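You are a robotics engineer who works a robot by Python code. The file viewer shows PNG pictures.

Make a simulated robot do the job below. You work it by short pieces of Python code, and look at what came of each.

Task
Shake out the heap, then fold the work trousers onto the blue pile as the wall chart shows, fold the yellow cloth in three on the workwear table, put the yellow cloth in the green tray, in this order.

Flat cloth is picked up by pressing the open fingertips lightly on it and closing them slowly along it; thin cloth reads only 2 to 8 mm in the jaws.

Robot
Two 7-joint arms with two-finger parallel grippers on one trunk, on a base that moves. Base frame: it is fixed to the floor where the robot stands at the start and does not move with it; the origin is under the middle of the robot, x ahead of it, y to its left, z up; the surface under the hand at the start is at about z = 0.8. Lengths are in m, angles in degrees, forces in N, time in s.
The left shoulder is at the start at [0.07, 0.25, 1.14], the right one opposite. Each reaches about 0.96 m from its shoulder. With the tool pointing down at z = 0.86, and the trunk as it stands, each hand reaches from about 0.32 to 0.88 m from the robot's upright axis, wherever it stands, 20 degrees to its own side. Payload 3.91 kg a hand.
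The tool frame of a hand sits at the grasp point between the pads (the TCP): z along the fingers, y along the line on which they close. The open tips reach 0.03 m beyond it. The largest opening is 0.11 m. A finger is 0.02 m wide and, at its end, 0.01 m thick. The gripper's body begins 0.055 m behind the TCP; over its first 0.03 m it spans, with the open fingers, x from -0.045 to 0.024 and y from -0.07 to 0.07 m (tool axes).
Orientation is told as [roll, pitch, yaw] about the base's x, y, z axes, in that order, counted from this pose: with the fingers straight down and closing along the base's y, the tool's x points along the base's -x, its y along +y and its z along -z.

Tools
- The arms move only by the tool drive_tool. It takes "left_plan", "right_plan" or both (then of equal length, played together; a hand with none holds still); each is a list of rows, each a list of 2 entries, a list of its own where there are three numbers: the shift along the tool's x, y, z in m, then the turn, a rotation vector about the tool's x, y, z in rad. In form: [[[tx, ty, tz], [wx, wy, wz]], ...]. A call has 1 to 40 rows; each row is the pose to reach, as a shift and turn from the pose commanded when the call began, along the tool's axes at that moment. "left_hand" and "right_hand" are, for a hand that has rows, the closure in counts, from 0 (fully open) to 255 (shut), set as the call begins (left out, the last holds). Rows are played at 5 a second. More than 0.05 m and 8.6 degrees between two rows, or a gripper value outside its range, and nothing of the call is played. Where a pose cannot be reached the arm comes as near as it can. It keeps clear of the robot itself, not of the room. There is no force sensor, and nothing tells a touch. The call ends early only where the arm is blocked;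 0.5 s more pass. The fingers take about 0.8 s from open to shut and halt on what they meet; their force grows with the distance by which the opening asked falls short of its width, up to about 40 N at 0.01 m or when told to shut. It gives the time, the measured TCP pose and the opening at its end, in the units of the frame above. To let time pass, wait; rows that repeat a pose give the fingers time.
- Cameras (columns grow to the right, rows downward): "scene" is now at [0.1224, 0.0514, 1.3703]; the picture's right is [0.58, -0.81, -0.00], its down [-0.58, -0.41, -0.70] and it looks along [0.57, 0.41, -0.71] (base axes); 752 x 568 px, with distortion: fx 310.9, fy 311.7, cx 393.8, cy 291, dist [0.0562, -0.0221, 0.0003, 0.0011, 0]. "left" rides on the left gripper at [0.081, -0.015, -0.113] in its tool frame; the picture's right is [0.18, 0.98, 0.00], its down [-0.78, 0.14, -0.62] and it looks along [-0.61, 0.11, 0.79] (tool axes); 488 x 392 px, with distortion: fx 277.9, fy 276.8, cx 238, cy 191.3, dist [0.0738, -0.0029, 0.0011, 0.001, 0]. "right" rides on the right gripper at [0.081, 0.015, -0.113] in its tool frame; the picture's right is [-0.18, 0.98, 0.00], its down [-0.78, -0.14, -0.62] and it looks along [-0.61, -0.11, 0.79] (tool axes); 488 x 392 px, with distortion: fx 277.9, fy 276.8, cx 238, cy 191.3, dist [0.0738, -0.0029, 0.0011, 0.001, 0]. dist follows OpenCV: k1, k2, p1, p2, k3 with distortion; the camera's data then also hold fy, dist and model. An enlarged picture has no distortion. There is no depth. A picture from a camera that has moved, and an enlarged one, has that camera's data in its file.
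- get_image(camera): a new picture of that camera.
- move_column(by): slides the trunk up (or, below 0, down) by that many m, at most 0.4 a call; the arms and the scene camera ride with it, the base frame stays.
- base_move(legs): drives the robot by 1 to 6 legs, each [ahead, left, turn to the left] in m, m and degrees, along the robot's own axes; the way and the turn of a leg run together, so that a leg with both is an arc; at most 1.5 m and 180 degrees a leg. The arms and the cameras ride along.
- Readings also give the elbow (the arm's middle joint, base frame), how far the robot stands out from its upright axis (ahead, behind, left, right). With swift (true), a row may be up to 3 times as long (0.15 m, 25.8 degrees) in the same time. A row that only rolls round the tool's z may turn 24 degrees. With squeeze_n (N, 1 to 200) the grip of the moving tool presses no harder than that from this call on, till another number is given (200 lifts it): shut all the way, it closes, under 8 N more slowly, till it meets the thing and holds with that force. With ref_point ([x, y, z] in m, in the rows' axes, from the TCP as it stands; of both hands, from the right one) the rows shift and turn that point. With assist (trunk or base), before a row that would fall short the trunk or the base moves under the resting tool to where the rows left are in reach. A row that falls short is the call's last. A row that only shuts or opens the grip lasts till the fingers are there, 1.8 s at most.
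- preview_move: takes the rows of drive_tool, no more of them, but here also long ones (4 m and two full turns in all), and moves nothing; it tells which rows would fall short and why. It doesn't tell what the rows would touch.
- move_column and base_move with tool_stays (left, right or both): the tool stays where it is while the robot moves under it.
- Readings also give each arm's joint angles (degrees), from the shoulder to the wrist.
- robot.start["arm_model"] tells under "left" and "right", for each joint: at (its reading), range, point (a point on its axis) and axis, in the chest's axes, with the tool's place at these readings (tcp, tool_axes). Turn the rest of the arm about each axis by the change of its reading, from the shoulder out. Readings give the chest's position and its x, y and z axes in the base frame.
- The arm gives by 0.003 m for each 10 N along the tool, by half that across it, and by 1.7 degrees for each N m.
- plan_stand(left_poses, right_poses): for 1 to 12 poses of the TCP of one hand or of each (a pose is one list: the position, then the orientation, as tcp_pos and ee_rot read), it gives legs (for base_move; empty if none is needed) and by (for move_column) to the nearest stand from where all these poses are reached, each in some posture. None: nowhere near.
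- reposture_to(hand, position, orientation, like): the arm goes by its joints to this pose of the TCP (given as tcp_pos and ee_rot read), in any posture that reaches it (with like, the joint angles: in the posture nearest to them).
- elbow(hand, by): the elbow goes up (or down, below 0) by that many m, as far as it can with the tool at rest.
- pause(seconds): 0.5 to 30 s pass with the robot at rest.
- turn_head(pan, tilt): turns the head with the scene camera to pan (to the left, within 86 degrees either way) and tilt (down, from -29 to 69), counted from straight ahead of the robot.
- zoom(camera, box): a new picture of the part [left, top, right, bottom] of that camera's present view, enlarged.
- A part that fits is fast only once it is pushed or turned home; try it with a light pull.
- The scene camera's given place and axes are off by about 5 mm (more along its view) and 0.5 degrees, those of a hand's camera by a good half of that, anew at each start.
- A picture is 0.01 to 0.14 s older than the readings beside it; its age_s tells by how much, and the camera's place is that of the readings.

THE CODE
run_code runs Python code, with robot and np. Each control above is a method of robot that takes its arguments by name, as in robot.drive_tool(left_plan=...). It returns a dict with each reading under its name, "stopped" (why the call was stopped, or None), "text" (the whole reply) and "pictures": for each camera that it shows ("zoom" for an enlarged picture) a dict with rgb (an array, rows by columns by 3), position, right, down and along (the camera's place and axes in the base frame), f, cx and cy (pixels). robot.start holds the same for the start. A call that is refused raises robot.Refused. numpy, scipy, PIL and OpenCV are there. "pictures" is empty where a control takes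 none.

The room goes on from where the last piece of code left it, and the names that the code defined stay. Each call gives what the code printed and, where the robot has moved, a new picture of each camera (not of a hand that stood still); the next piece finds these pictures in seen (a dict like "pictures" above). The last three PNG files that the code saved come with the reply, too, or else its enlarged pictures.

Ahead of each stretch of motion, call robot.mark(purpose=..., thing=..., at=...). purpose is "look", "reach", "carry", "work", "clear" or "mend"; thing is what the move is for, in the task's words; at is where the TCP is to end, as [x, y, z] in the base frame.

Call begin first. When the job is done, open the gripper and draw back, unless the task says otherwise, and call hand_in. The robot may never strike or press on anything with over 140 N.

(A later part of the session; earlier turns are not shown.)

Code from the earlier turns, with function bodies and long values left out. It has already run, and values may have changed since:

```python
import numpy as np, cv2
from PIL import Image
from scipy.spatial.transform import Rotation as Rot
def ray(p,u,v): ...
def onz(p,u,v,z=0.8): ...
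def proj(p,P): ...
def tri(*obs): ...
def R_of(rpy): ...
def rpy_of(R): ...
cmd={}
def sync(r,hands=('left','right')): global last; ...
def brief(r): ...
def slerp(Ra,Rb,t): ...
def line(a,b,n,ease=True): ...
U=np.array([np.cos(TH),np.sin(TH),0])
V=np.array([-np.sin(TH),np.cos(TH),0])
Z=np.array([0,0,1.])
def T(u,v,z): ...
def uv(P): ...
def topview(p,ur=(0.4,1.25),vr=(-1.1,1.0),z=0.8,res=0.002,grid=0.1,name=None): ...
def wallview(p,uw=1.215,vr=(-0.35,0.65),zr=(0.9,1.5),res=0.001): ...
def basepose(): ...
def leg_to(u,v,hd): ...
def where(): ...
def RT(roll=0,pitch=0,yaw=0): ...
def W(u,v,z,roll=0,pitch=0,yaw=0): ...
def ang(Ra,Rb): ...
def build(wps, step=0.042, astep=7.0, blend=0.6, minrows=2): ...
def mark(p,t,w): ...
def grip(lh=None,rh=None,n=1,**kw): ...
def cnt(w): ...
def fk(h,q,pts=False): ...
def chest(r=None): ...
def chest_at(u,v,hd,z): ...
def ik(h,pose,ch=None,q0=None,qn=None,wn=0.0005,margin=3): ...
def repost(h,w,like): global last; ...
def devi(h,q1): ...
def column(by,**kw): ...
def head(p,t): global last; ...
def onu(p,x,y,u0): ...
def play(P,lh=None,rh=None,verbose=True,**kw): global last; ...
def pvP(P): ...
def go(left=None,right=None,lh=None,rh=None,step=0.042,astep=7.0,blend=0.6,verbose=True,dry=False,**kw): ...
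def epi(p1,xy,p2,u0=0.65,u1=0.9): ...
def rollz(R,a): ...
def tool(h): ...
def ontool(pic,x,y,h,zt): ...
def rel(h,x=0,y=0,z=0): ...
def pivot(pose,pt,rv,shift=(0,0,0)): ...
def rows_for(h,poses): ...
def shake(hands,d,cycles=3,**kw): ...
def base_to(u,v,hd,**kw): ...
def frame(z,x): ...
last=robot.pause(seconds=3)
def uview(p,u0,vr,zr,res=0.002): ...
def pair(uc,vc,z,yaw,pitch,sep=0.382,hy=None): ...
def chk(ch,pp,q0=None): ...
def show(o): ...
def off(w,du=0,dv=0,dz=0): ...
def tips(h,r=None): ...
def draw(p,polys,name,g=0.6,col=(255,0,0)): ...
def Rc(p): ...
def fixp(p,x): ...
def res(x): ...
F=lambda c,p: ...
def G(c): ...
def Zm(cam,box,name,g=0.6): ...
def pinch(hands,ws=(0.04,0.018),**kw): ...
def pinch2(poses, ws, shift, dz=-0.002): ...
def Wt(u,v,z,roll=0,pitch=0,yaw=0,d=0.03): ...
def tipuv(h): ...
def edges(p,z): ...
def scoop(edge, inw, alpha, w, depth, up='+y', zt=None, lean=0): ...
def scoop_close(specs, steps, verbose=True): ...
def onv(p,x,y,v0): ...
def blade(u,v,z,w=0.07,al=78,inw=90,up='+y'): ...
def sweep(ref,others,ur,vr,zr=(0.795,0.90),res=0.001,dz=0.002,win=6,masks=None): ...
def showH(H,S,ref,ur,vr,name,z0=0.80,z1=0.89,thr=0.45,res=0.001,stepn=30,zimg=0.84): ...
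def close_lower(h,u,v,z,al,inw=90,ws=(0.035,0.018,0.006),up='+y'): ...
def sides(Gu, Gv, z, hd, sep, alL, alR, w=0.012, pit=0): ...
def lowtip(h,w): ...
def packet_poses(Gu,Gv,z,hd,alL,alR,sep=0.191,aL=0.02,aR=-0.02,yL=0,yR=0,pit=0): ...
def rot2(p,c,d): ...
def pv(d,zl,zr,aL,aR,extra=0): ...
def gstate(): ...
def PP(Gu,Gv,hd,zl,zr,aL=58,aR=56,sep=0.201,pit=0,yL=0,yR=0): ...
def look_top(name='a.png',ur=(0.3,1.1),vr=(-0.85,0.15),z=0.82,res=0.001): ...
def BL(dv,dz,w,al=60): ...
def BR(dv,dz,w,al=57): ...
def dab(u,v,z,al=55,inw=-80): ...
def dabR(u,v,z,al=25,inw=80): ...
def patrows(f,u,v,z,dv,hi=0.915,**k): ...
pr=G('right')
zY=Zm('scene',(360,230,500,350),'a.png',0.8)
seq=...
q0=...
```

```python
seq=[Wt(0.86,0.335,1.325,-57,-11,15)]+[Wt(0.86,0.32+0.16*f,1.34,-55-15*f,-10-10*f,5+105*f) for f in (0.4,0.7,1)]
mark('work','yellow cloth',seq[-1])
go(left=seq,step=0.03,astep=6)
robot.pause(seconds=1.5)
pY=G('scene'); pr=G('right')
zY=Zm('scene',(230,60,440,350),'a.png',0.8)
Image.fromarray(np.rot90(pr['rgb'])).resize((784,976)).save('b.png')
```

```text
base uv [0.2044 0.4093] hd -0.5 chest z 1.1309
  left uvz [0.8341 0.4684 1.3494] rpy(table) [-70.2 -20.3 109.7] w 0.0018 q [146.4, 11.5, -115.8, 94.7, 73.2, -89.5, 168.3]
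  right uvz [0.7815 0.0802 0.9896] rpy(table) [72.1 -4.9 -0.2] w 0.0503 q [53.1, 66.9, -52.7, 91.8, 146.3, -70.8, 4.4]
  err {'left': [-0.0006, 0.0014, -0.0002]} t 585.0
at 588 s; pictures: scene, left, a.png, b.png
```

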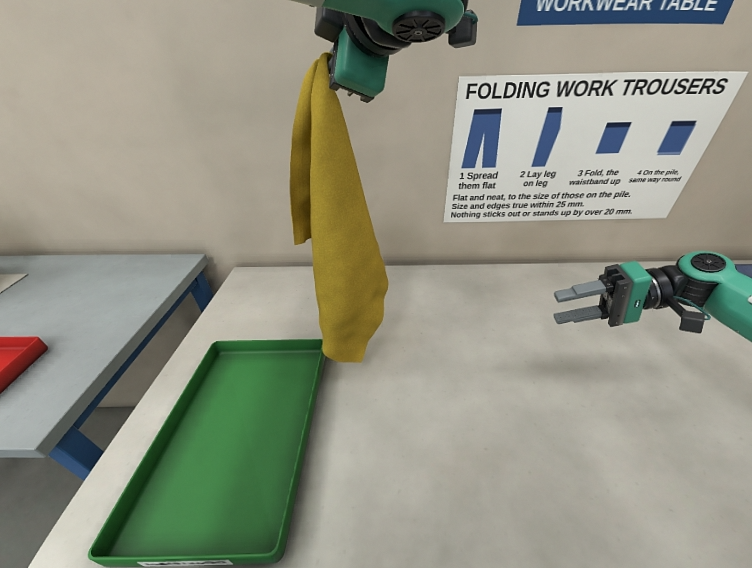

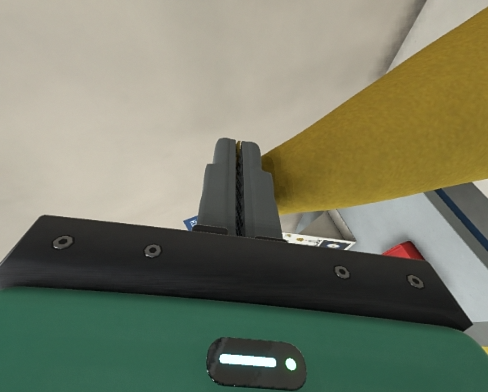

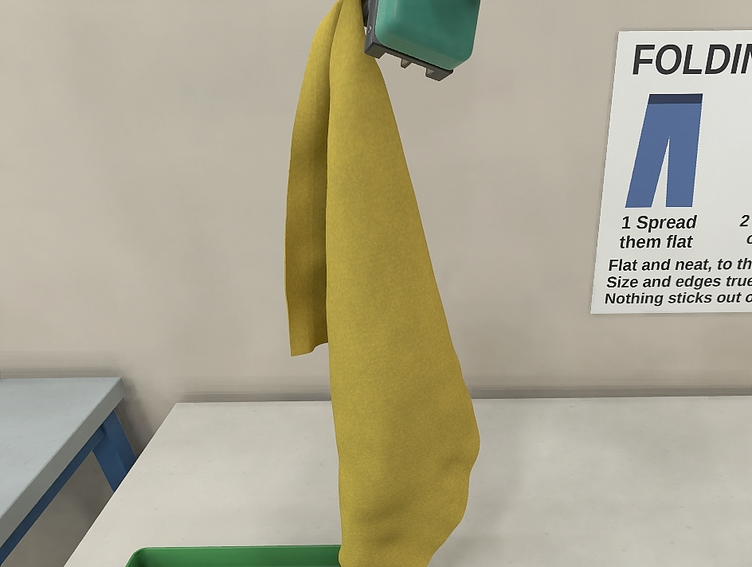

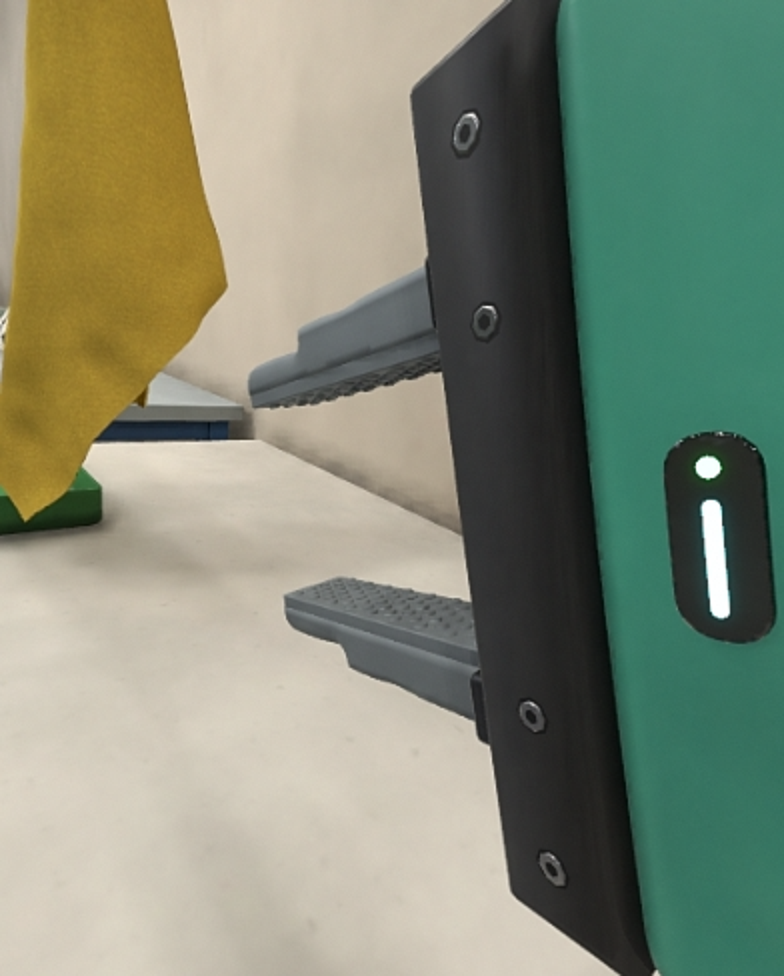

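```python
zY2=Zm('scene',(260,190,350,270),'a.png',0.8)
pY2=G('scene')
print('B on u=0.84,0.88:',uv(onu(zY,291,355,0.84)).round(3),uv(onu(zY,291,355,0.88)).round(3),tipuv('left'))
def RfromZX(z,x):
    z=z/np.linalg.norm(z); x=x-z*(x@z); x/=np.linalg.norm(x); return np.stack([x,np.cross(z,x),z],1)
def hdir(h,e=0): return T(np.cos(np.radians(h))*np.cos(np.radians(e)),np.sin(np.radians(h))*np.cos(np.radians(e)),np.sin(np.radians(e)))
def cgrip(P,el,es,beta,sgn,tilt=0,depth=0.03):
    # grip of a cloth corner: P fingertip point; fingers beta from el towards es; tilt pitches the fingers down
    z=np.cos(np.radians(beta))*el+np.sin(np.radians(beta))*es; x=sgn*(-np.cos(np.radians(beta))*es+np.sin(np.radians(beta))*el)
    R=RfromZX(z,x)
    if tilt:
        ax=np.cross(z,-Z); ax/=np.linalg.norm(ax); R=Rot.from_rotvec(ax*np.radians(tilt)).as_matrix()@R
    return (P-R[:,2]*depth,R)
chF=chest_at(0.14,0.12,0,1.13)
for sgn in (1,-1):
  for beta in (0,25):
    print('sgn',sgn,'beta',beta)
    q0=last['right_joint angles']; g=cgrip(T(0.86,0.53,1.04),hdir(5),Z,beta,sgn); s0=cmd['right']
    for f in (0.25,0.5,0.75,1):
        o=ik('right',(s0[0]+(g[0]-s0[0])*f,slerp(s0[1],g[1],f)),q0=q0); q0=o[0]
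    print('  grasp',o)
    prev=(g[0]+T(-0.06,-0.29,0),g[1])
    for nm,s in [('hang',cgrip(T(0.80,-0.02,1.25),hdir(0,-45),V,beta,sgn,0)),('laid',cgrip(T(0.56,-0.02,0.82),U,V,beta,sgn,40)),('mid',cgrip(T(0.68,-0.02,0.93),-Z,V,beta,sgn,0)),('folded',cgrip(T(0.82,-0.02,0.82),-U,V,beta,sgn,50))]:
        for f in (0.25,0.5,0.75,1):
            o=ik('right',(prev[0]+(s[0]-prev[0])*f,slerp(prev[1],s[1],f)),ch=chF,q0=q0); q0=o[0]
        prev=s; print('  ',nm,o)
```

```text
B on u=0.84,0.88: [0.943 0.396 1.09 ] [0.985 0.402 1.068] [0.8595 0.4813 1.3399]
sgn 1 beta 0
  grasp (array([ 60.7,   2.3, -75.4, 101.4, -26. , -85.8,  72.7]), 0.0, np.float64(0.0), array([0.63, 0.15, 0.94]))
   hang (array([ 101.8,   30.7,  -62.7,   99.3,   63.2, -102.3,  -31.2]), 0.0, np.float64(0.0), array([ 0.55, -0.32,  1.21]))
   laid (array([  36. ,   39.4,  -78.6,  141. ,   -6.9, -101.1,  -10.1]), 0.0202, np.float64(1.1), array([ 0.4 , -0.37,  0.87]))
   mid (array([  68.9,   32.5,  -60.4,  107.7,   77.7, -112. ,  -21.8]), 0.0, np.float64(0.0), array([ 0.53, -0.33,  1.02]))
   folded (array([  84.8,   -4.3, -144. ,   14.2,  150.9, -112. ,  -76.4]), 0.0052, np.float64(0.7), array([ 0.6 , -0.09,  1.08]))
sgn 1 beta 25
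  grasp (array([ 38.6,  -2.5, -61.9,  93.3, -72. , -59.2,  78.5]), 0.0, np.float64(0.0), array([0.53, 0.19, 0.82]))
   hang (array([ 99.5,  41.9, -62.1, 100.7,  81.1, -77.5, -40. ]), 0.0, np.float64(0.0), array([ 0.51, -0.39,  1.19]))
   laid (array([ 52.7,  56.6, -93.1, 141. ,   2.9, -64.7, -15.4]), 0.0302, np.float64(0.7), array([ 0.39, -0.46,  0.99]))
   mid (array([ 76.5,  48.5, -73.2, 110.2,  96.5, -77.8, -30.4]), 0.0, np.float64(0.0), array([ 0.48, -0.42,  1.07]))
   folded (array([  77.2,    9.3,  -82.2,   27.9,  107.3, -110.5,  -43.3]), 0.0, np.float64(0.0), array([ 0.6 , -0.18,  1.05]))
sgn -1 beta 0
  grasp (array([ 33.1, -12.6, -48.9, 101.4, 135. ,  65.8,  44.5]), 0.0, np.float64(0.0), array([0.5 , 0.26, 0.81]))
   hang (array([ 68.5, -20. ,   1.4,  98.8, 157.5, 112. , -95.3]), 0.0465, np.float64(9.4), array([0.56, 0.  , 1.01]))
   laid (array([  5.1,  25.8, -47.6, 141. , 161. ,  93.9, -40.8]), 0.0201, np.float64(1.1), array([ 0.25, -0.29,  0.77]))
   mid (array([ 24. , -20. ,  -3.2, 111. , 155.5, 112. , -96.2]), 0.1026, np.float64(22.8), array([0.38, 0.01, 0.8 ]))
   folded (array([ 85.4, -12.8, 144. ,  15.8,  39.2, 112. , -86.3]), 0.0057, np.float64(0.9), array([ 0.6 , -0.06,  1.08]))
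sgn -1 beta 25
  grasp (array([ 23.2, -14.1, -44.2,  93.3,  93.1,  38.9,  73.5]), 0.0, np.float64(0.0), array([0.44, 0.26, 0.78]))
   hang (array([ 156.7,   30.2, -144. ,  100.7,  135.9,  -29. ,  120.5]), 0.0, np.float64(0.0), array([ 0.36, -0.32,  1.45]))
   laid (array([  59.3,   56.2, -100.3,  141. ,    2. ,  -64.6,  169. ]), 0.0302, np.float64(0.7), array([ 0.41, -0.45,  1.01]))
   mid (array([ 81.5,  49.3, -79.5, 110.2,  98.8, -74.2, 149.1]), 0.0, np.float64(0.0), array([ 0.48, -0.42,  1.09]))
   folded (array([  78.4,    9.4,  -87.3,   27.9,  111.9, -109.3,  136.3]), 0.0, np.float64(0.0), array([ 0.6 , -0.18,  1.05]))
at 590 s; pictures: a.png
```

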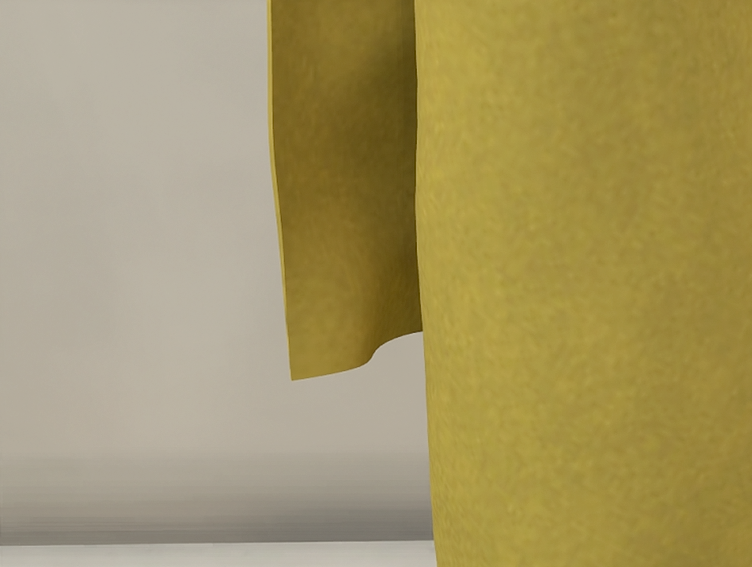

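```python
print(onu(zY2,291,380,0.88),onu(zY,291,355,0.88))
for dv in (0,-0.08):
  for hd in (-20,-5):
    for beta in (0,20):
        q0=last['right_joint angles']; g=cgrip(T(0.89,0.585+dv,1.085),hdir(hd),Z,beta,1); s0=cmd['right']; pre=(g[0]-g[1][:,2]*0.10,g[1])
        for f in (0.2,0.4,0.6,0.8,1):
            o=ik('right',(s0[0]+(pre[0]-s0[0])*f,slerp(s0[1],pre[1],f)),q0=q0); q0=o[0]
        o2=ik('right',g,q0=q0)
        print(dv,hd,beta,show([o,o2]),o2[3])
print(ik('left',off(cmd['left'],0,-0.08,0)),ik('left',off(cmd['left'],0.05,-0.08,0)))
```

```text
[0.88   0.5969 1.0668] [0.88   0.5971 1.068 ]
0 -20 0 [67, -20, -79, 82, -32, -112, 73] e0.020/4 | [70, -20, -74, 70, -30, -103, 76] e0.000/0 [0.63 0.3  1.01]
0 -20 20 [66, -20, -92, 74, -45, -112, 81] e0.010/0 | [71, -18, -87, 66, -41, -102, 84] e0.000/0 [0.63 0.29 1.01]
0 -5 0 [77, -12, -87, 95, -15, -111, 83] e0.000/0 | [78, -9, -85, 84, -13, -96, 84] e0.000/0 [0.66 0.24 1.05]
0 -5 20 [52, -11, -80, 89, -59, -91, 74] e0.000/0 | [59, -11, -74, 79, -54, -82, 79] e0.000/0 [0.61 0.25 0.93]
-0.08 -20 0 [58, -16, -71, 93, -45, -112, 62] e0.000/0 | [60, -11, -65, 86, -40, -100, 65] e0.000/0 [0.62 0.24 0.94]
-0.08 -20 20 [61, -10, -86, 88, -54, -110, 74] e0.000/0 | [65, -6, -81, 82, -48, -100, 78] e0.000/0 [0.64 0.21 0.97]
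-0.08 -5 0 [75, -1, -85, 108, -17, -112, 79] e0.000/0 | [76, 2, -82, 96, -14, -97, 81] e0.000/0 [0.66 0.16 1.03]
-0.08 -5 20 [47, -1, -75, 102, -62, -87, 70] e0.000/0 | [54, -1, -68, 92, -55, -78, 74] e0.000/0 [0.6  0.18 0.9 ]
(array([ 143.7,    1.2, -113.7,   84.7,   75.6,  -91.4,  168.4]), 0.0, np.float64(0.0), array([0.52, 0.64, 1.45])) (array([ 139.9,   -0.7, -115.7,   76.3,   73.3,  -87.7,  164.2]), 0.0, np.float64(0.0), array([0.54, 0.63, 1.43]))
at 590 s; pictures: none, as the robot has not moved
```

```python
Bp=T(0.91,0.517,1.068)
g=cgrip(Bp+T(0.018,-0.004,0.016),hdir(-6),Z,15,1); pre=(g[0]-g[1][:,2]*0.12,g[1])
s0=cmd['right']; mid=(T(0.72,0.28,1.02),slerp(s0[1],pre[1],0.55))
Ls=off(cmd['left'],0.03,-0.08,0)
q0=last['right_joint angles']
for s in (mid,pre,g):
    o=ik('right',s,q0=q0); print(o); q0=o[0]
mark('reach','yellow cloth',g)
go(left=[off(cmd['left'],0.022,-0.06,0),Ls],right=[mid,pre],rh=cnt(0.04))
robot.pause(seconds=1.0)
pY=G('scene'); pr=G('right')
zY=Zm('scene',(290,170,430,300),'a.png',0.8)
Image.fromarray(np.rot90(pr['rgb'],2)).resize((976,784)).save('b.png')
```

```text
(array([ 28.4,  35.2, -31.7, 141. ,  20.9, -69.7,  61.5]), 0.0029, np.float64(0.1), array([ 0.45, -0.07,  0.84]))
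(array([ 48.1,  -4.1, -72.8,  99.5, -56.8, -88.2,  67.7]), 0.0, np.float64(0.0), array([0.58, 0.2 , 0.87]))
(array([ 55.9,  -4.1, -65.8,  85.6, -49.9, -76.6,  72.9]), 0.0, np.float64(0.0), array([0.61, 0.2 , 0.91]))
base uv [0.2044 0.4093] hd -0.5 chest z 1.1292
  left uvz [0.8643 0.3905 1.3499] rpy(table) [-70.  -19.8 109.8] w 0.0018 q [142.2, -0.2, -114.6, 80.3, 74.6, -89.6, 166.3]
  right uvz [0.7855 0.528  1.0435] rpy(table) [-179.8  -75.   174. ] w 0.0401 q [64.2, -0.6, -87.1, 100.7, -42.3, -101.8, 78.8]
  err {'left': [-0.0004, 0.0034, 0.0003], 'right': [0.0016, -0.0002, -0.0017]} t 595.4
at 598 s; pictures: scene, right, left, a.png, b.png
```

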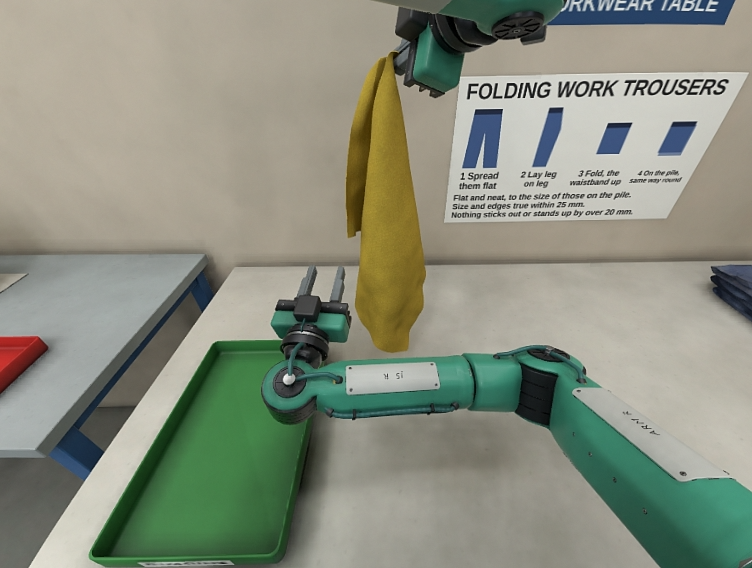

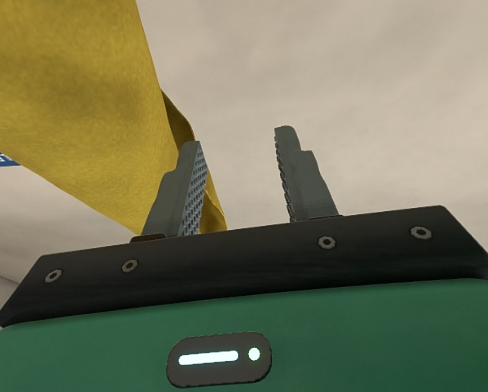

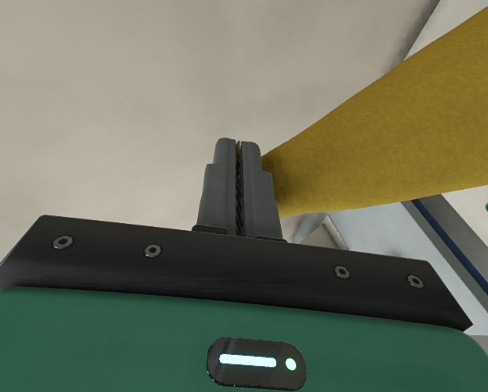

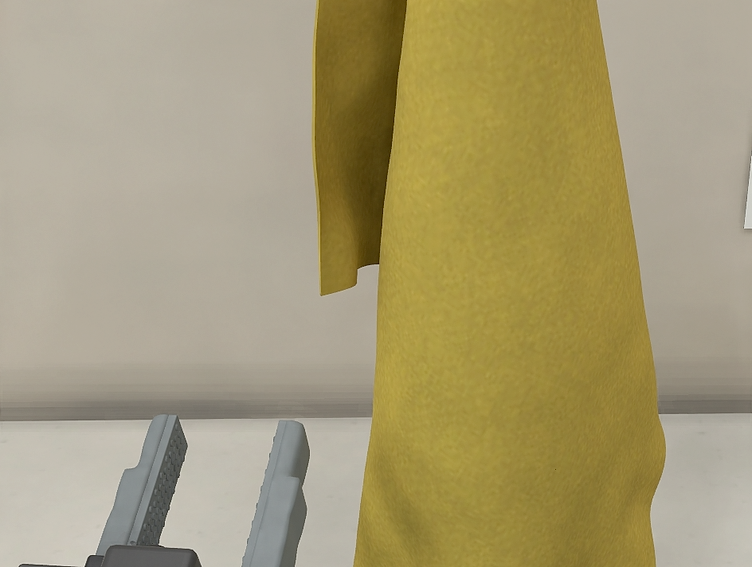

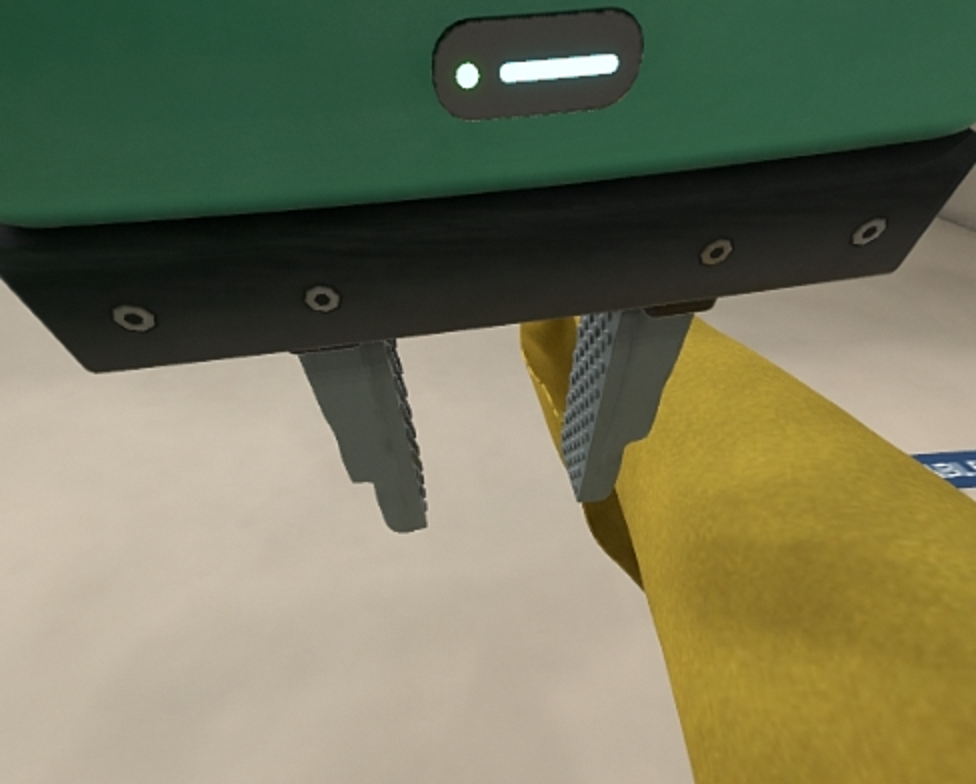

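```python
print('elbow',uv(last['right_elbow']))
zr=Zm('right',(140,80,260,240),'a.png',0.7)
zY3=Zm('scene',(320,200,400,260),'b.png',0.8)
o,w=ray(zY,321,295)
for u_ in (0.88,0.90,0.92,0.94,0.96,0.98):
    P=onu(zY,321,295,u_); X=T(*P); print(P.round(3),np.linalg.norm(P-tipuv('left')).round(3),proj(zr,X[None]).round(0),'| edge pt',proj(zr,T(*onu(zY,313,100,u_))[None]).round(0))
sh=T(0.8643-0.8341,0.3905-0.4684,0)
pp=dict(zY2); pp['position']=np.array(zY2['position'])+sh
X,e=tri((pp,291,380),(zY,321,295)); print(uv(X),e)
```

```text
elbow [0.6351 0.1858 0.9559]
[0.88  0.493 1.079] 0.277 [[264.  93.]] | edge pt [[304. 253.]]
[0.9   0.496 1.068] 0.288 [[272.  27.]] | edge pt [[310. 206.]]
[0.92  0.5   1.057] 0.301 [[280. -37.]] | edge pt [[317. 161.]]
[0.94  0.503 1.046] 0.315 [[ 287. -100.]] | edge pt [[323. 117.]]
[0.96  0.506 1.035] 0.329 [[ 294. -162.]] | edge pt [[329.  75.]]
[0.98  0.509 1.024] 0.345 [[ 301. -222.]] | edge pt [[335.  34.]]
[0.8046 0.4815 1.1231] [0.0029158709339677518, 0.0029158709339673792]
at 598 s; pictures: a.png, b.png
```

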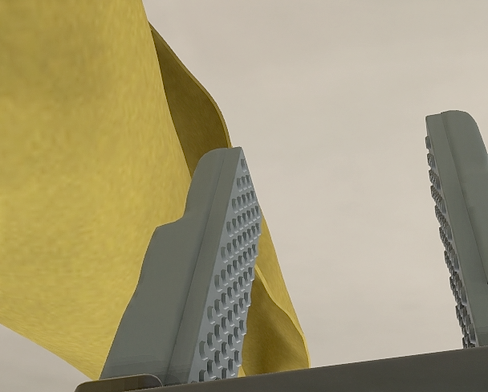

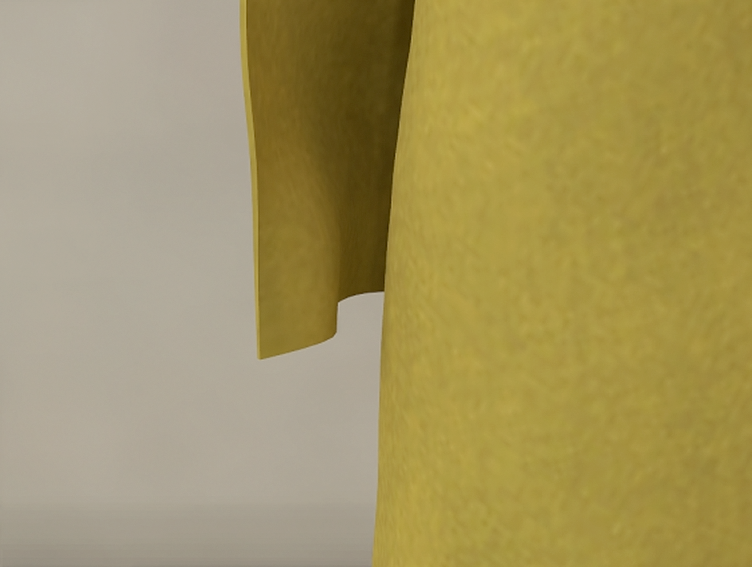

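```python
Bp=T(0.838,0.486,1.102)
g=cgrip(Bp+T(0.024,-0.004,0.016),hdir(-9),Z,20,1); pre=(g[0]-g[1][:,2]*0.06,g[1])
print(ik('right',pre),ik('right',g))
go(right=[pre],rh=cnt(0.028),step=0.025)
zr=Zm('right',(170,60,310,240),'a.png',0.7)
zY3=Zm('scene',(310,200,400,280),'b.png',0.8)
```

```text
(array([  67.4,    2.2,  -86.3,  104.9,  -44.6, -104.6,   75.4]), 0.0, np.float64(0.0), array([0.65, 0.16, 0.98])) (array([ 70. ,   3.8, -82.9,  99.3, -40.7, -97.6,  78. ]), 0.0, np.float64(0.0), array([0.65, 0.15, 0.99]))
base uv [0.2044 0.4093] hd -0.5 chest z 1.1296
  left uvz [0.8644 0.3902 1.3494] rpy(table) [-70.  -19.8 109.8] w 0.0018 q [142.2, -0.2, -114.7, 80.3, 74.6, -89.5, 166.4]
  right uvz [0.7803 0.4954 1.0853] rpy(table) [180.  -69.8 171. ] w 0.0283 q [62.0, 2.0, -81.7, 105.3, -49.8, -100.5, 71.5]
  err {'right': [0.0018, 0.0001, -0.0019]} t 599.2
at 601 s; pictures: scene, right, a.png, b.png
```

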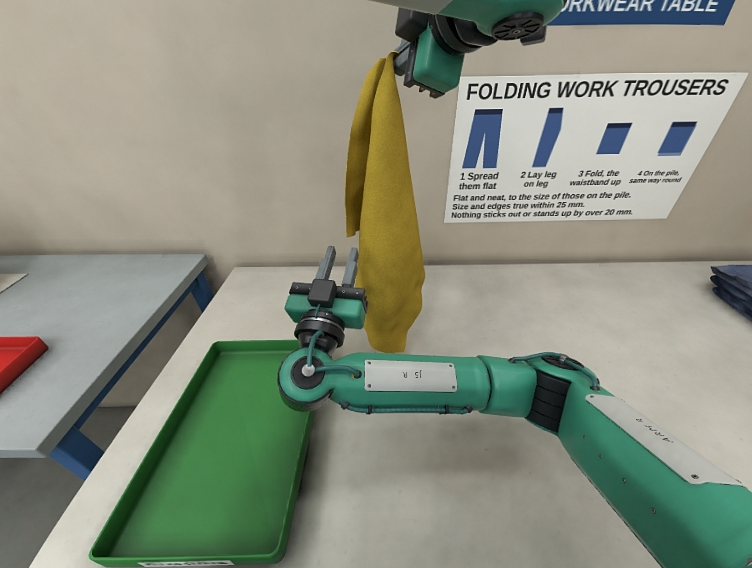

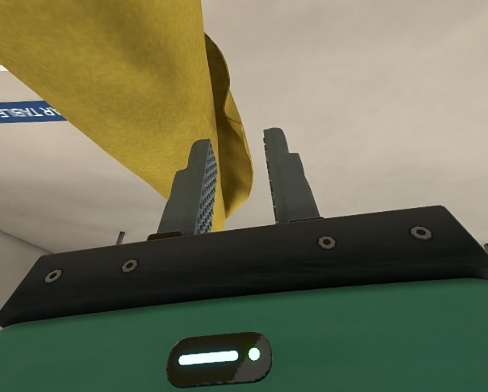

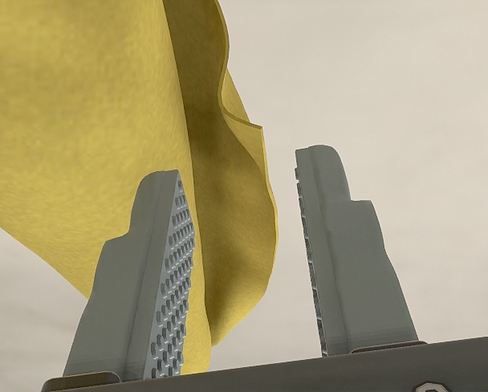

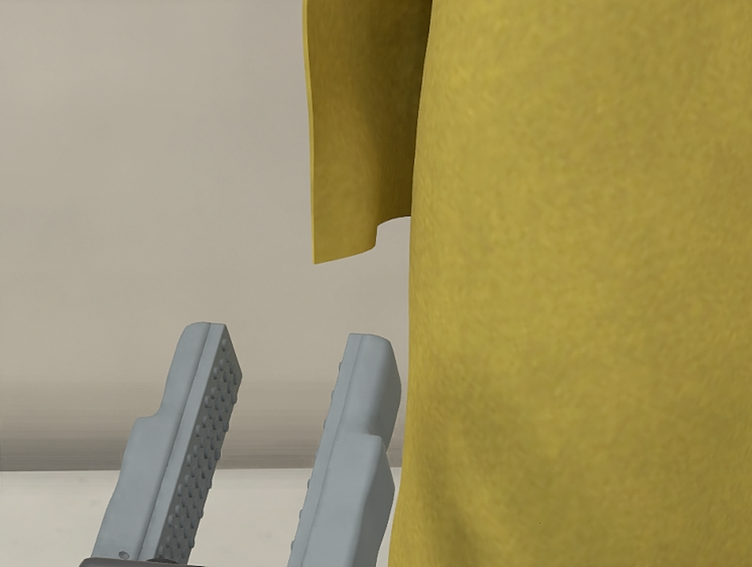

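```python
X,e=tri((zY3,315,264),(zr,262,126)); print('B',uv(X),e)
X2,e=tri((zY3,375,246),(zr,220,100)); print('hem',uv(X2),e)
d=(X2-X); d[2]=0; print('hem heading',np.degrees(np.arctan2(uv(d*1000)[1],uv(d*1000)[0])),np.linalg.norm(d))
tgt=X+hdir(-18)*0.022+Z*0.017
g=cgrip(tgt,hdir(-12),Z,20,1); print(ik('right',g),uv(tgt))
go(right=[g],step=0.018,verbose=False)
zr=Zm('right',(170,80,310,240),'a.png',0.7)
zY3=Zm('scene',(310,200,400,280),'b.png',0.8)
```

```text
B [0.8403 0.4916 1.1026] [0.002807487704381212, 0.002807487704381487]
hem [0.8515 0.4778 1.1016] [0.002719846046221486, 0.0027198460462212154]
hem heading -51.051053431211734 0.017852427480279362
(array([ 65.1,   1. , -77.8,  97.2, -46.5, -96.4,  72.8]), 0.0, np.float64(0.0), array([0.64, 0.17, 0.96])) [0.8612 0.4848 1.1196]
at 603 s; pictures: scene, right, a.png, b.png
```

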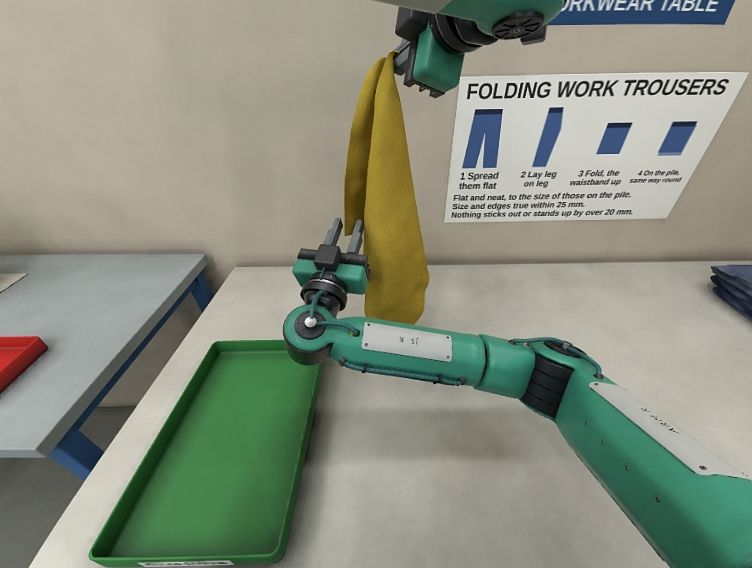

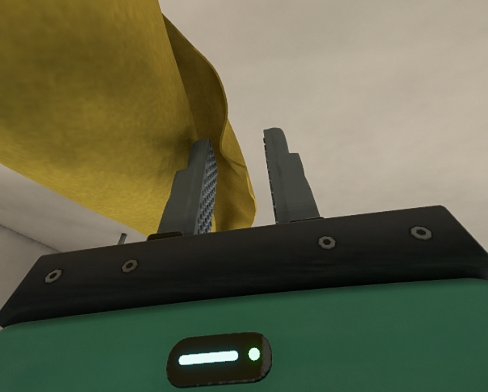

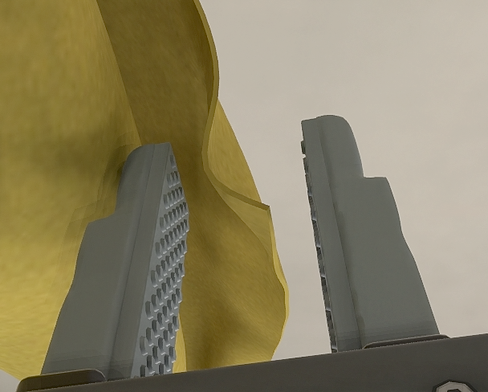

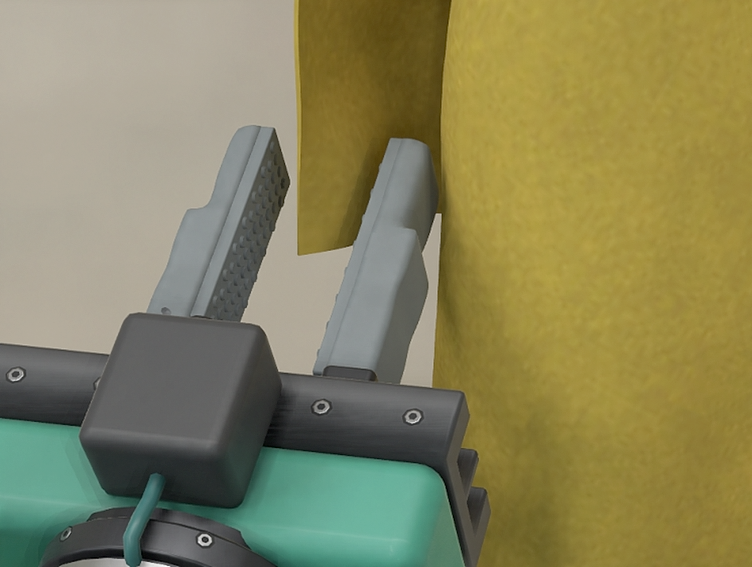

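```python
X,e=tri((zY3,298,255),(zr,270,207)); tp,R=cmd['right']; print('B in tool',(R.T@(X-tp)).round(4),e)
g2=(tp+R[:,2]*0.005,R)
play({'right':[g2,g2]},verbose=False); grip(rh=255)
zr=Zm('right',(170,80,310,240),'a.png',0.7)
zY3=Zm('scene',(310,180,400,270),'b.png',0.8)
```

```text
B in tool [0.0085 0.0054 0.0053] [0.001216846995843755, 0.001216846995843928]
base uv [0.2044 0.4093] hd -0.5 chest z 1.1291
  left uvz [0.8643 0.3902 1.3496] rpy(table) [-70.  -19.8 109.8] w 0.0018 q [142.2, -0.2, -114.6, 80.3, 74.6, -89.6, 166.3]
  right uvz [0.8402 0.489  1.1094] rpy(table) [179.8 -70.1 168.4] w 0.0019 q [65.2, 1.6, -77.4, 97.5, -46.2, -95.7, 73.0]
  err {'right': [0.0019, -0.0007, -0.0016]} t 605.5
at 607 s; pictures: scene, right, a.png, b.png
```

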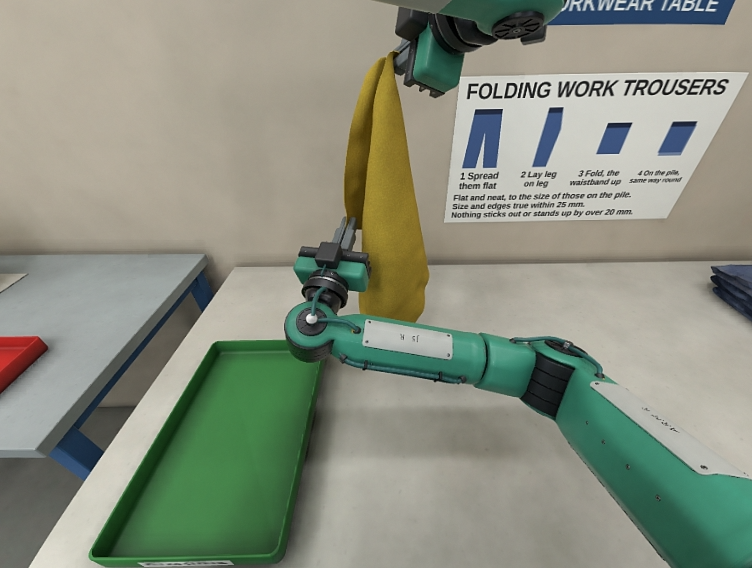

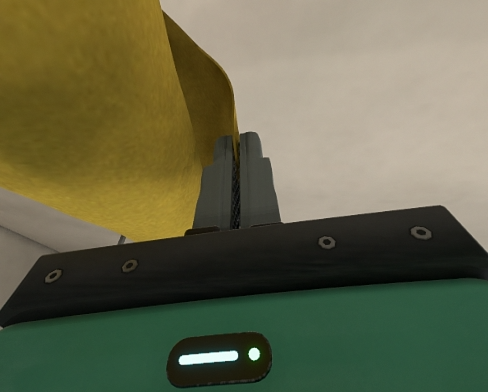

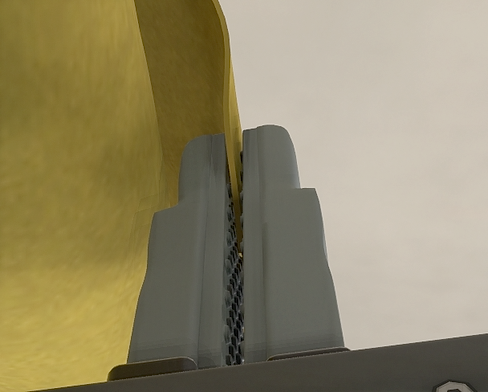

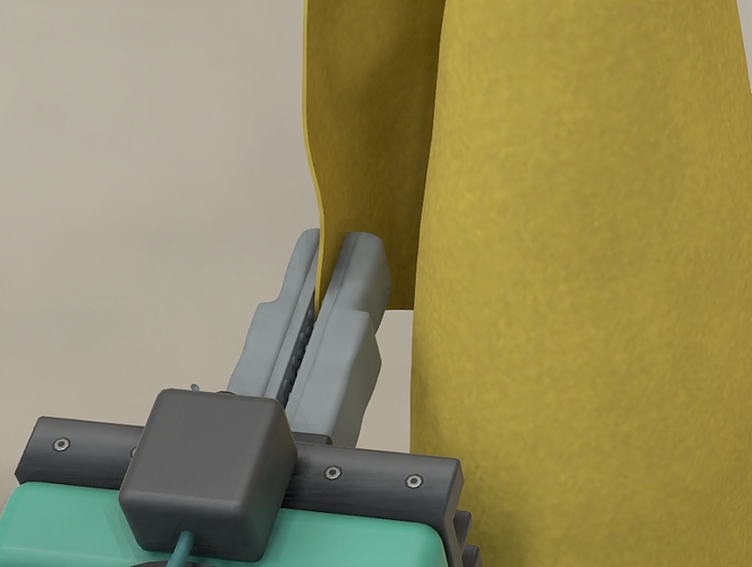

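```python
def Hp(u,v,z,yaw,tv=0,tu=0):
    # fingertips at (u,v,z); hand vertical with this yaw, then leaned so that the fingers point tv deg towards +v and tu deg towards +u
    R=RT(0,0,yaw); R=Rot.from_rotvec(U*np.radians(tv)).as_matrix()@Rot.from_rotvec(-V*np.radians(tu)).as_matrix()@R
    return (T(u,v,z)-R[:,2]*0.03,R)
def track(h,poses,ch,q0,n=4,start=None):
    out=[]; prev=start
    for s in poses:
        for f in (np.linspace(0,1,n+1)[1:] if prev is not None else [1]):
            p_=s if prev is None else (prev[0]+(s[0]-prev[0])*f,slerp(prev[1],s[1],f))
            o=ik(h,p_,ch=ch,q0=q0); q0=o[0]
        out.append(o); prev=s
    return out
qL=[110,25,-105,80,95,-75,165]; qR=[85,50,-70,100,95,-95,50]
for b_ in [(0.14,0.0,15,1.22),(0.14,-0.05,25,1.22),(0.14,0.1,0,1.22)]:
    ch=chest_at(*b_); print('base',b_)
    for nm,v,z,tv,tu in [('hang',0.15,1.26,0,30),('laid L',0.38,0.83,-25,0),('fold R',0.10,0.815,25,0),('laid R',-0.04,0.83,20,0),('fold L',0.24,0.815,-30,0)]:
        best=None
        for yaw in range(180,80,-10):
            o=ik('left',Hp(0.87,v,z,yaw,tv,tu),ch=ch,q0=qL)
            if o[1]<0.002 and o[2]<1: best=(yaw,o); break
        r_=ik('right',Hp(0.60,v,z,0,tv,tu),ch=ch,q0=qR)
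        print(' ',nm,best and (best[0],show([best[1]]),best[1][3]),'| R',show([r_]),r_[3])
```

```text
base (0.14, 0.0, 15, 1.22)
  hang (140, '[138, -5, -141, 66, 144, -51, 169] e0.000/0', array([0.42, 0.28, 1.51])) | R [112, 10, -76, 106, 88, -112, 108] e0.000/0 [ 0.64 -0.18  1.38]
  laid L None | R [65, -20, -77, 44, 56, -109, 92] e0.107/15 [0.55 0.01 1.07]
  fold R None | R [50, 35, -77, 114, 57, -68, 90] e0.000/0 [ 0.58 -0.36  1.01]
  laid R None | R [52, 55, -79, 125, 64, -66, 83] e0.000/0 [ 0.54 -0.48  1.07]
  fold L (180, '[79, -1, -130, 18, 158, -71, 169] e0.000/0', array([0.52, 0.34, 1.13])) | R [70, -16, -98, 56, 75, -108, 90] e0.000/0 [ 0.58 -0.01  1.09]
base (0.14, -0.05, 25, 1.22)
  hang (150, '[133, -12, -138, 54, 148, -54, 169] e0.000/0', array([0.4 , 0.24, 1.48])) | R [115, 14, -80, 106, 90, -112, 113] e0.000/0 [ 0.66 -0.17  1.39]
  laid L None | R [67, -20, -76, 38, 57, -106, 88] e0.067/8 [0.55 0.03 1.08]
  fold R None | R [48, 39, -74, 116, 53, -68, 98] e0.000/0 [ 0.63 -0.36  1.01]
  laid R None | R [50, 60, -78, 128, 59, -64, 94] e0.000/0 [ 0.6  -0.48  1.08]
  fold L None | R [71, -11, -96, 55, 77, -108, 93] e0.000/0 [ 0.6  -0.01  1.09]
base (0.14, 0.1, 0, 1.22)
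  hang (120, '[140, 6, -138, 76, 128, -55, 169] e0.000/0', array([0.47, 0.37, 1.52])) | R [111, 10, -73, 110, 87, -108, 99] e0.000/0 [ 0.57 -0.2   1.37]
  laid L (170, '[91, 31, -131, 55, 147, -55, 169] e0.000/0', array([0.56, 0.54, 1.22])) | R [59, -20, -81, 52, 55, -112, 93] e0.131/22 [0.53 0.   1.03]
  fold R None | R [54, 32, -80, 111, 65, -67, 74] e0.000/0 [ 0.49 -0.35  1.02]
  laid R None | R [57, 50, -80, 117, 73, -67, 64] e0.000/0 [ 0.44 -0.45  1.07]
  fold L (170, '[91, 19, -137, 56, 161, -47, 169] e0.002/1', array([0.59, 0.47, 1.21])) | R [70, -18, -101, 64, 72, -108, 86] e0.000/0 [ 0.56 -0.01  1.09]
at 607 s; pictures: none, as the robot has not moved
```

```python
CL=np.array([0.011,0,0.018]); CR=np.array([0.0085,0,0.001])   # cloth corners in the tool frames
def rz(R,d): return R@Rot.from_euler('z',d,degrees=True).as_matrix()
def YL(P,ah,tilt,m,beta=-10):
    a=hdir(ah); t=hdir(ah-90); el=a*np.sin(np.radians(tilt))-Z*np.cos(np.radians(tilt))
    R=rz(RfromZX(np.cos(np.radians(beta))*el+np.sin(np.radians(beta))*t,-t),m); return (P-R@CL,R)
def YR(P,ah,tilt,beta=15,m=0):
    a=hdir(ah); t=hdir(ah-90); el=a*np.sin(np.radians(tilt))-Z*np.cos(np.radians(tilt))
    R=rz(RfromZX(np.cos(np.radians(beta))*el-np.sin(np.radians(beta))*t,t),m); return (P-R@CR,R)
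def YP(cu,cv,z,ah,sep,tL,tR,m):
    c=T(cu,cv,z); t=hdir(ah-90); return YL(c-t*sep/2,ah,tL,m),YR(c+t*sep/2,ah,tR)
print('now',uv(cmd['left'][0]+cmd['left'][1]@CL),uv(cmd['right'][0]+cmd['right'][1]@CR))
for m in (40,60,80):
  for cz in (1.13,1.23):
    print('m',m,'chest',cz)
    ch=chest_at(0.204,0.409,-0.5,cz)
    hl,hr=YP(0.865,0.52,1.31,-40,0.26,50,50,m)
    s0=off(cmd['left'],0,0,cz-1.13); o=track('left',[hl],ch,last['left_joint angles'],8,s0); q0=o[-1][0]; print('  L hang',show(o),o[-1][3],'turn',round(ang(s0[1],hl[1])))
    s1=off(cmd['right'],0,0,cz-1.13); o=track('right',[hr],ch,last['right_joint angles'],8,s1); q1=o[-1][0]; print('  R hang',show(o),o[-1][3])
    ch=chest_at(0.05,0.15,-0.5,cz)
    ps=[YP(0.71,0.26,1.24,-40,0.27,50,50,m),YP(0.93,0.075,0.90,-40,0.27,40,40,m),YP(0.82,0.17,0.825,-40,0.27,50,50,m)]
    o=track('left',[p_[0] for p_ in ps],ch,q0,5); print('  L',show(o),[x[3].tolist() for x in o])
    o=track('right',[p_[1] for p_ in ps],ch,q1,5); print('  R',show(o),[x[3].tolist() for x in o])
```

```text
now [0.8834 0.3851 1.3401] [0.842  0.4889 1.1034]
m 40 chest 1.13
  L hang [95, -20, 46, 75, -26, -112, 169] e0.041/6 [0.65 0.53 1.18] turn 130
  R hang [120, 7, -80, 88, 67, -112, 13] e0.000/0 [0.61 0.12 1.34]
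  L [83, -20, 40, 84, -18, -112, 169] e0.038/6 | [94, -20, 141, 30, -102, -34, 169] e0.027/5 | [97, -20, 144, 60, -58, -41, 119] e0.026/3 [[0.5, 0.27, 1.1], [0.5, 0.27, 1.14], [0.5, 0.27, 1.16]]
  R [115, 9, -83, 97, 65, -111, 20] e0.000/0 | [86, 25, -98, 77, 47, -69, 8] e0.000/0 | [80, 18, -105, 92, 28, -84, 30] e0.000/0 [[0.47, -0.15, 1.3], [0.48, -0.26, 1.11], [0.49, -0.21, 1.06]]
m 40 chest 1.23
  L hang [78, -20, 37, 88, -15, -112, 169] e0.038/6 [0.65 0.53 1.17] turn 130
  R hang [111, 8, -83, 98, 61, -112, 21] e0.000/0 [0.64 0.11 1.38]
  L [69, -20, 35, 93, -10, -112, 169] e0.030/6 | [85, -19, 139, 23, -101, -29, 169] e0.035/6 | [87, -20, 144, 54, -47, -36, 109] e0.005/1 [[0.48, 0.27, 1.11], [0.5, 0.28, 1.18], [0.5, 0.27, 1.2]]
  R [106, 10, -87, 104, 57, -111, 27] e0.000/0 | [79, 22, -101, 71, 40, -62, 13] e0.000/0 | [71, 15, -108, 82, 21, -78, 34] e0.000/0 [[0.5, -0.15, 1.34], [0.48, -0.24, 1.16], [0.48, -0.19, 1.1]]
m 60 chest 1.13
  L hang [88, -20, 35, 80, -18, -112, 162] e0.017/2 [0.65 0.53 1.14] turn 113
  R hang [120, 7, -80, 88, 67, -112, 13] e0.000/0 [0.61 0.12 1.34]
  L [78, -20, 31, 88, -13, -112, 161] e0.011/2 | [86, -17, 110, 13, -90, -42, 169] e0.014/1 | [97, -20, 144, 60, -58, -41, 99] e0.024/3 [[0.49, 0.27, 1.07], [0.5, 0.29, 1.1], [0.5, 0.27, 1.16]]
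  R [115, 9, -83, 97, 65, -111, 20] e0.000/0 | [86, 25, -98, 77, 47, -69, 8] e0.000/0 | [80, 18, -105, 92, 28, -84, 30] e0.000/0 [[0.47, -0.15, 1.3], [0.48, -0.26, 1.11], [0.49, -0.21, 1.06]]
m 60 chest 1.23
  L hang [73, -20, 29, 92, -10, -112, 162] e0.009/2 [0.64 0.53 1.14] turn 113
  R hang [111, 8, -83, 98, 61, -112, 21] e0.000/0 [0.64 0.11 1.38]
  L [65, -20, 28, 96, -7, -111, 160] e0.000/0 | [75, -12, 92, 5, -78, -36, 169] e0.043/4 | [87, -20, 144, 55, -46, -36, 88] e0.003/0 [[0.47, 0.27, 1.09], [0.5, 0.33, 1.13], [0.5, 0.27, 1.2]]
  R [106, 10, -87, 104, 57, -111, 27] e0.000/0 | [79, 22, -101, 71, 40, -62, 13] e0.000/0 | [71, 15, -108, 82, 21, -78, 34] e0.000/0 [[0.5, -0.15, 1.34], [0.48, -0.24, 1.16], [0.48, -0.19, 1.1]]
m 80 chest 1.13
  L hang [80, 4, 3, 81, 24, -112, 169] e0.010/2 [0.67 0.68 1.08] turn 96
  R hang [120, 7, -80, 88, 67, -112, 13] e0.000/0 [0.61 0.12 1.34]
  L [71, 4, 3, 89, 24, -112, 169] e0.001/0 | [74, -9, -15, 20, 21, -53, 165] e0.020/1 | [43, 3, -12, 67, 26, -59, 164] e0.000/0 [[0.5, 0.42, 1.02], [0.5, 0.33, 1.04], [0.4, 0.41, 0.85]]
  R [115, 9, -83, 97, 65, -111, 20] e0.000/0 | [86, 25, -98, 77, 47, -69, 8] e0.000/0 | [80, 18, -105, 92, 28, -84, 30] e0.000/0 [[0.47, -0.15, 1.3], [0.48, -0.26, 1.11], [0.49, -0.21, 1.06]]
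m 80 chest 1.23
  L hang [67, 3, 3, 92, 24, -111, 169] e0.000/0 [0.65 0.68 1.09] turn 96
  R hang [111, 8, -83, 98, 61, -112, 21] e0.000/0 [0.64 0.11 1.38]
  L [58, 3, 4, 96, 24, -107, 167] e0.000/0 | [74, -10, -42, 5, 49, -38, 160] e0.035/3 | [65, -1, -40, 5, 80, -30, 129] e0.065/4 [[0.47, 0.42, 1.04], [0.5, 0.31, 1.14], [0.49, 0.37, 1.08]]
  R [106, 10, -87, 104, 57, -111, 27] e0.000/0 | [79, 22, -101, 71, 40, -62, 13] e0.000/0 | [71, 15, -108, 82, 21, -78, 34] e0.000/0 [[0.5, -0.15, 1.34], [0.48, -0.24, 1.16], [0.48, -0.19, 1.1]]
at 607 s; pictures: none, as the robot has not moved
```

```python
ch=chest_at(0.10,0.15,-0.5,1.13); sh=T(0.10-0.2044,0.15-0.4093,0)
sL=(cmd['left'][0]+sh,cmd['left'][1]); sR=(cmd['right'][0]+sh,cmd['right'][1])
eL=YL(T(0.95,0.285,1.29),0,68,165,0); eR=YR(T(0.95,0.025,1.29),0,68,15)
print('turns',ang(sL[1],eL[1]),ang(sR[1],eR[1]))
wl=[(0.83,0.16,1.34),(0.88,0.23,1.33),(0.92,0.28,1.31),(0.95,0.285,1.29)]; wr=[(0.68,0.20,1.17),(0.71,0.12,1.22),(0.81,0.06,1.28),(0.95,0.025,1.29)]
fl=[0.3,0.65,0.9,1]; fr=[0.2,0.55,0.85,1]
def bycorner(P,R,C): return (T(*P)-R@C,R)
PL=[bycorner(p_,slerp(sL[1],eL[1],f),CL) for p_,f in zip(wl,fl)]; PR=[bycorner(p_,slerp(sR[1],eR[1],f),CR) for p_,f in zip(wr,fr)]
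PL2=[YL(T(1.0,0.29,1.25),0,68,165,0),YL(T(0.82,0.29,1.0),0,58,165,0),YL(T(0.67,0.29,0.87),0,50,165,0)]; PR2=[YR(T(1.0,0.02,1.25),0,68,15),YR(T(0.82,0.02,1.0),0,58,15),YR(T(0.67,0.02,0.87),0,50,15)]
for o in track('left',PL+PL2,ch,last['left_joint angles'],4,sL): print('L',show([o]),o[3])
for o in track('right',PR+PR2,ch,last['right_joint angles'],4,sR): print('R',show([o]),o[3])
```

```text
turns 36.72406961853726 95.42087226122192
L [137, 6, -115, 77, 71, -79, 168] e0.000/0 [0.45 0.42 1.42]
L [131, 18, -110, 79, 65, -68, 169] e0.000/0 [0.47 0.5  1.38]
L [125, 26, -108, 78, 62, -58, 169] e0.000/0 [0.47 0.55 1.34]
L [121, 25, -107, 74, 61, -53, 169] e0.000/0 [0.49 0.55 1.32]
L [116, 22, -108, 64, 60, -47, 167] e0.000/0 [0.51 0.52 1.29]
L [68, 37, -65, 108, 24, -79, 169] e0.000/0 [0.48 0.62 1.01]
L [39, 38, -56, 128, 11, -90, 169] e0.000/0 [0.39 0.63 0.89]
R [72, 8, -75, 114, -31, -97, 50] e0.000/0 [ 0.55 -0.14  1.02]
R [84, 26, -70, 121, 5, -83, 23] e0.000/0 [ 0.53 -0.26  1.1 ]
R [98, 32, -70, 102, 39, -65, -14] e0.000/0 [ 0.51 -0.3   1.18]
R [101, 23, -73, 68, 57, -54, -49] e0.000/0 [ 0.53 -0.25  1.21]
R [98, 19, -74, 58, 58, -47, -55] e0.000/0 [ 0.54 -0.22  1.19]
R [77, 39, -78, 104, 34, -57, -23] e0.000/0 [ 0.48 -0.34  1.06]
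R [63, 46, -84, 124, 20, -65, -9] e0.000/0 [ 0.43 -0.38  1.  ]
at 607 s; pictures: none, as the robot has not moved
```

```python
for m,b in ((180,0),(180,20),(195,10)):
    eL=YL(T(0.95,0.285,1.29),0,68,m,b)
    PL=[bycorner(p_,slerp(sL[1],eL[1],f),CL) for p_,f in zip(wl,fl)]
    PL2=[YL(T(1.0,0.29,1.25),0,68,m,b),YL(T(0.82,0.29,1.0),0,55,m,b),YL(T(0.67,0.29,0.87),0,40,m,b)]
    print(m,b)
    for o in track('left',PL+PL2,ch,last['left_joint angles'],4,sL): print('L',show([o]),o[3])
```

```text
180 0
L [138, 6, -115, 78, 71, -78, 164] e0.000/0 [0.44 0.42 1.42]
L [134, 17, -115, 79, 67, -65, 161] e0.000/0 [0.45 0.49 1.39]
L [130, 24, -115, 78, 66, -54, 158] e0.000/0 [0.46 0.54 1.36]
L [126, 24, -115, 73, 66, -49, 156] e0.000/0 [0.48 0.54 1.34]
L [120, 20, -116, 64, 65, -43, 154] e0.000/0 [0.5  0.51 1.31]
L [91, 40, -93, 107, 37, -70, 169] e0.000/0 [0.49 0.64 1.14]
L [66, 44, -80, 125, 33, -86, 169] e0.000/0 [0.45 0.66 1.01]
180 20
L [137, 10, -114, 80, 70, -74, 163] e0.000/0 [0.44 0.44 1.42]
L [132, 24, -111, 82, 69, -54, 155] e0.000/0 [0.45 0.54 1.37]
L [125, 32, -108, 78, 76, -39, 141] e0.000/0 [0.46 0.59 1.33]
L [120, 31, -106, 72, 83, -34, 131] e0.000/0 [0.48 0.58 1.3 ]
L [113, 27, -105, 62, 87, -30, 123] e0.000/0 [0.51 0.56 1.27]
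L [100, 47, -106, 106, 44, -39, 167] e0.000/0 [0.46 0.67 1.18]
L [77, 55, -95, 124, 39, -52, 169] e0.000/0 [0.41 0.71 1.08]
195 10
L [138, 8, -115, 79, 70, -75, 160] e0.000/0 [0.44 0.43 1.42]
L [134, 20, -115, 81, 67, -58, 150] e0.000/0 [0.45 0.52 1.39]
L [129, 28, -114, 78, 70, -45, 138] e0.000/0 [0.46 0.56 1.35]
L [125, 27, -113, 73, 73, -39, 132] e0.000/0 [0.47 0.56 1.33]
L [118, 24, -113, 63, 74, -34, 127] e0.000/0 [0.5  0.54 1.3 ]
L [109, 41, -116, 107, 41, -48, 164] e0.000/0 [0.47 0.64 1.22]
L [94, 48, -113, 125, 38, -59, 169] e0.000/0 [0.45 0.68 1.15]
at 607 s; pictures: none, as the robot has not moved
```

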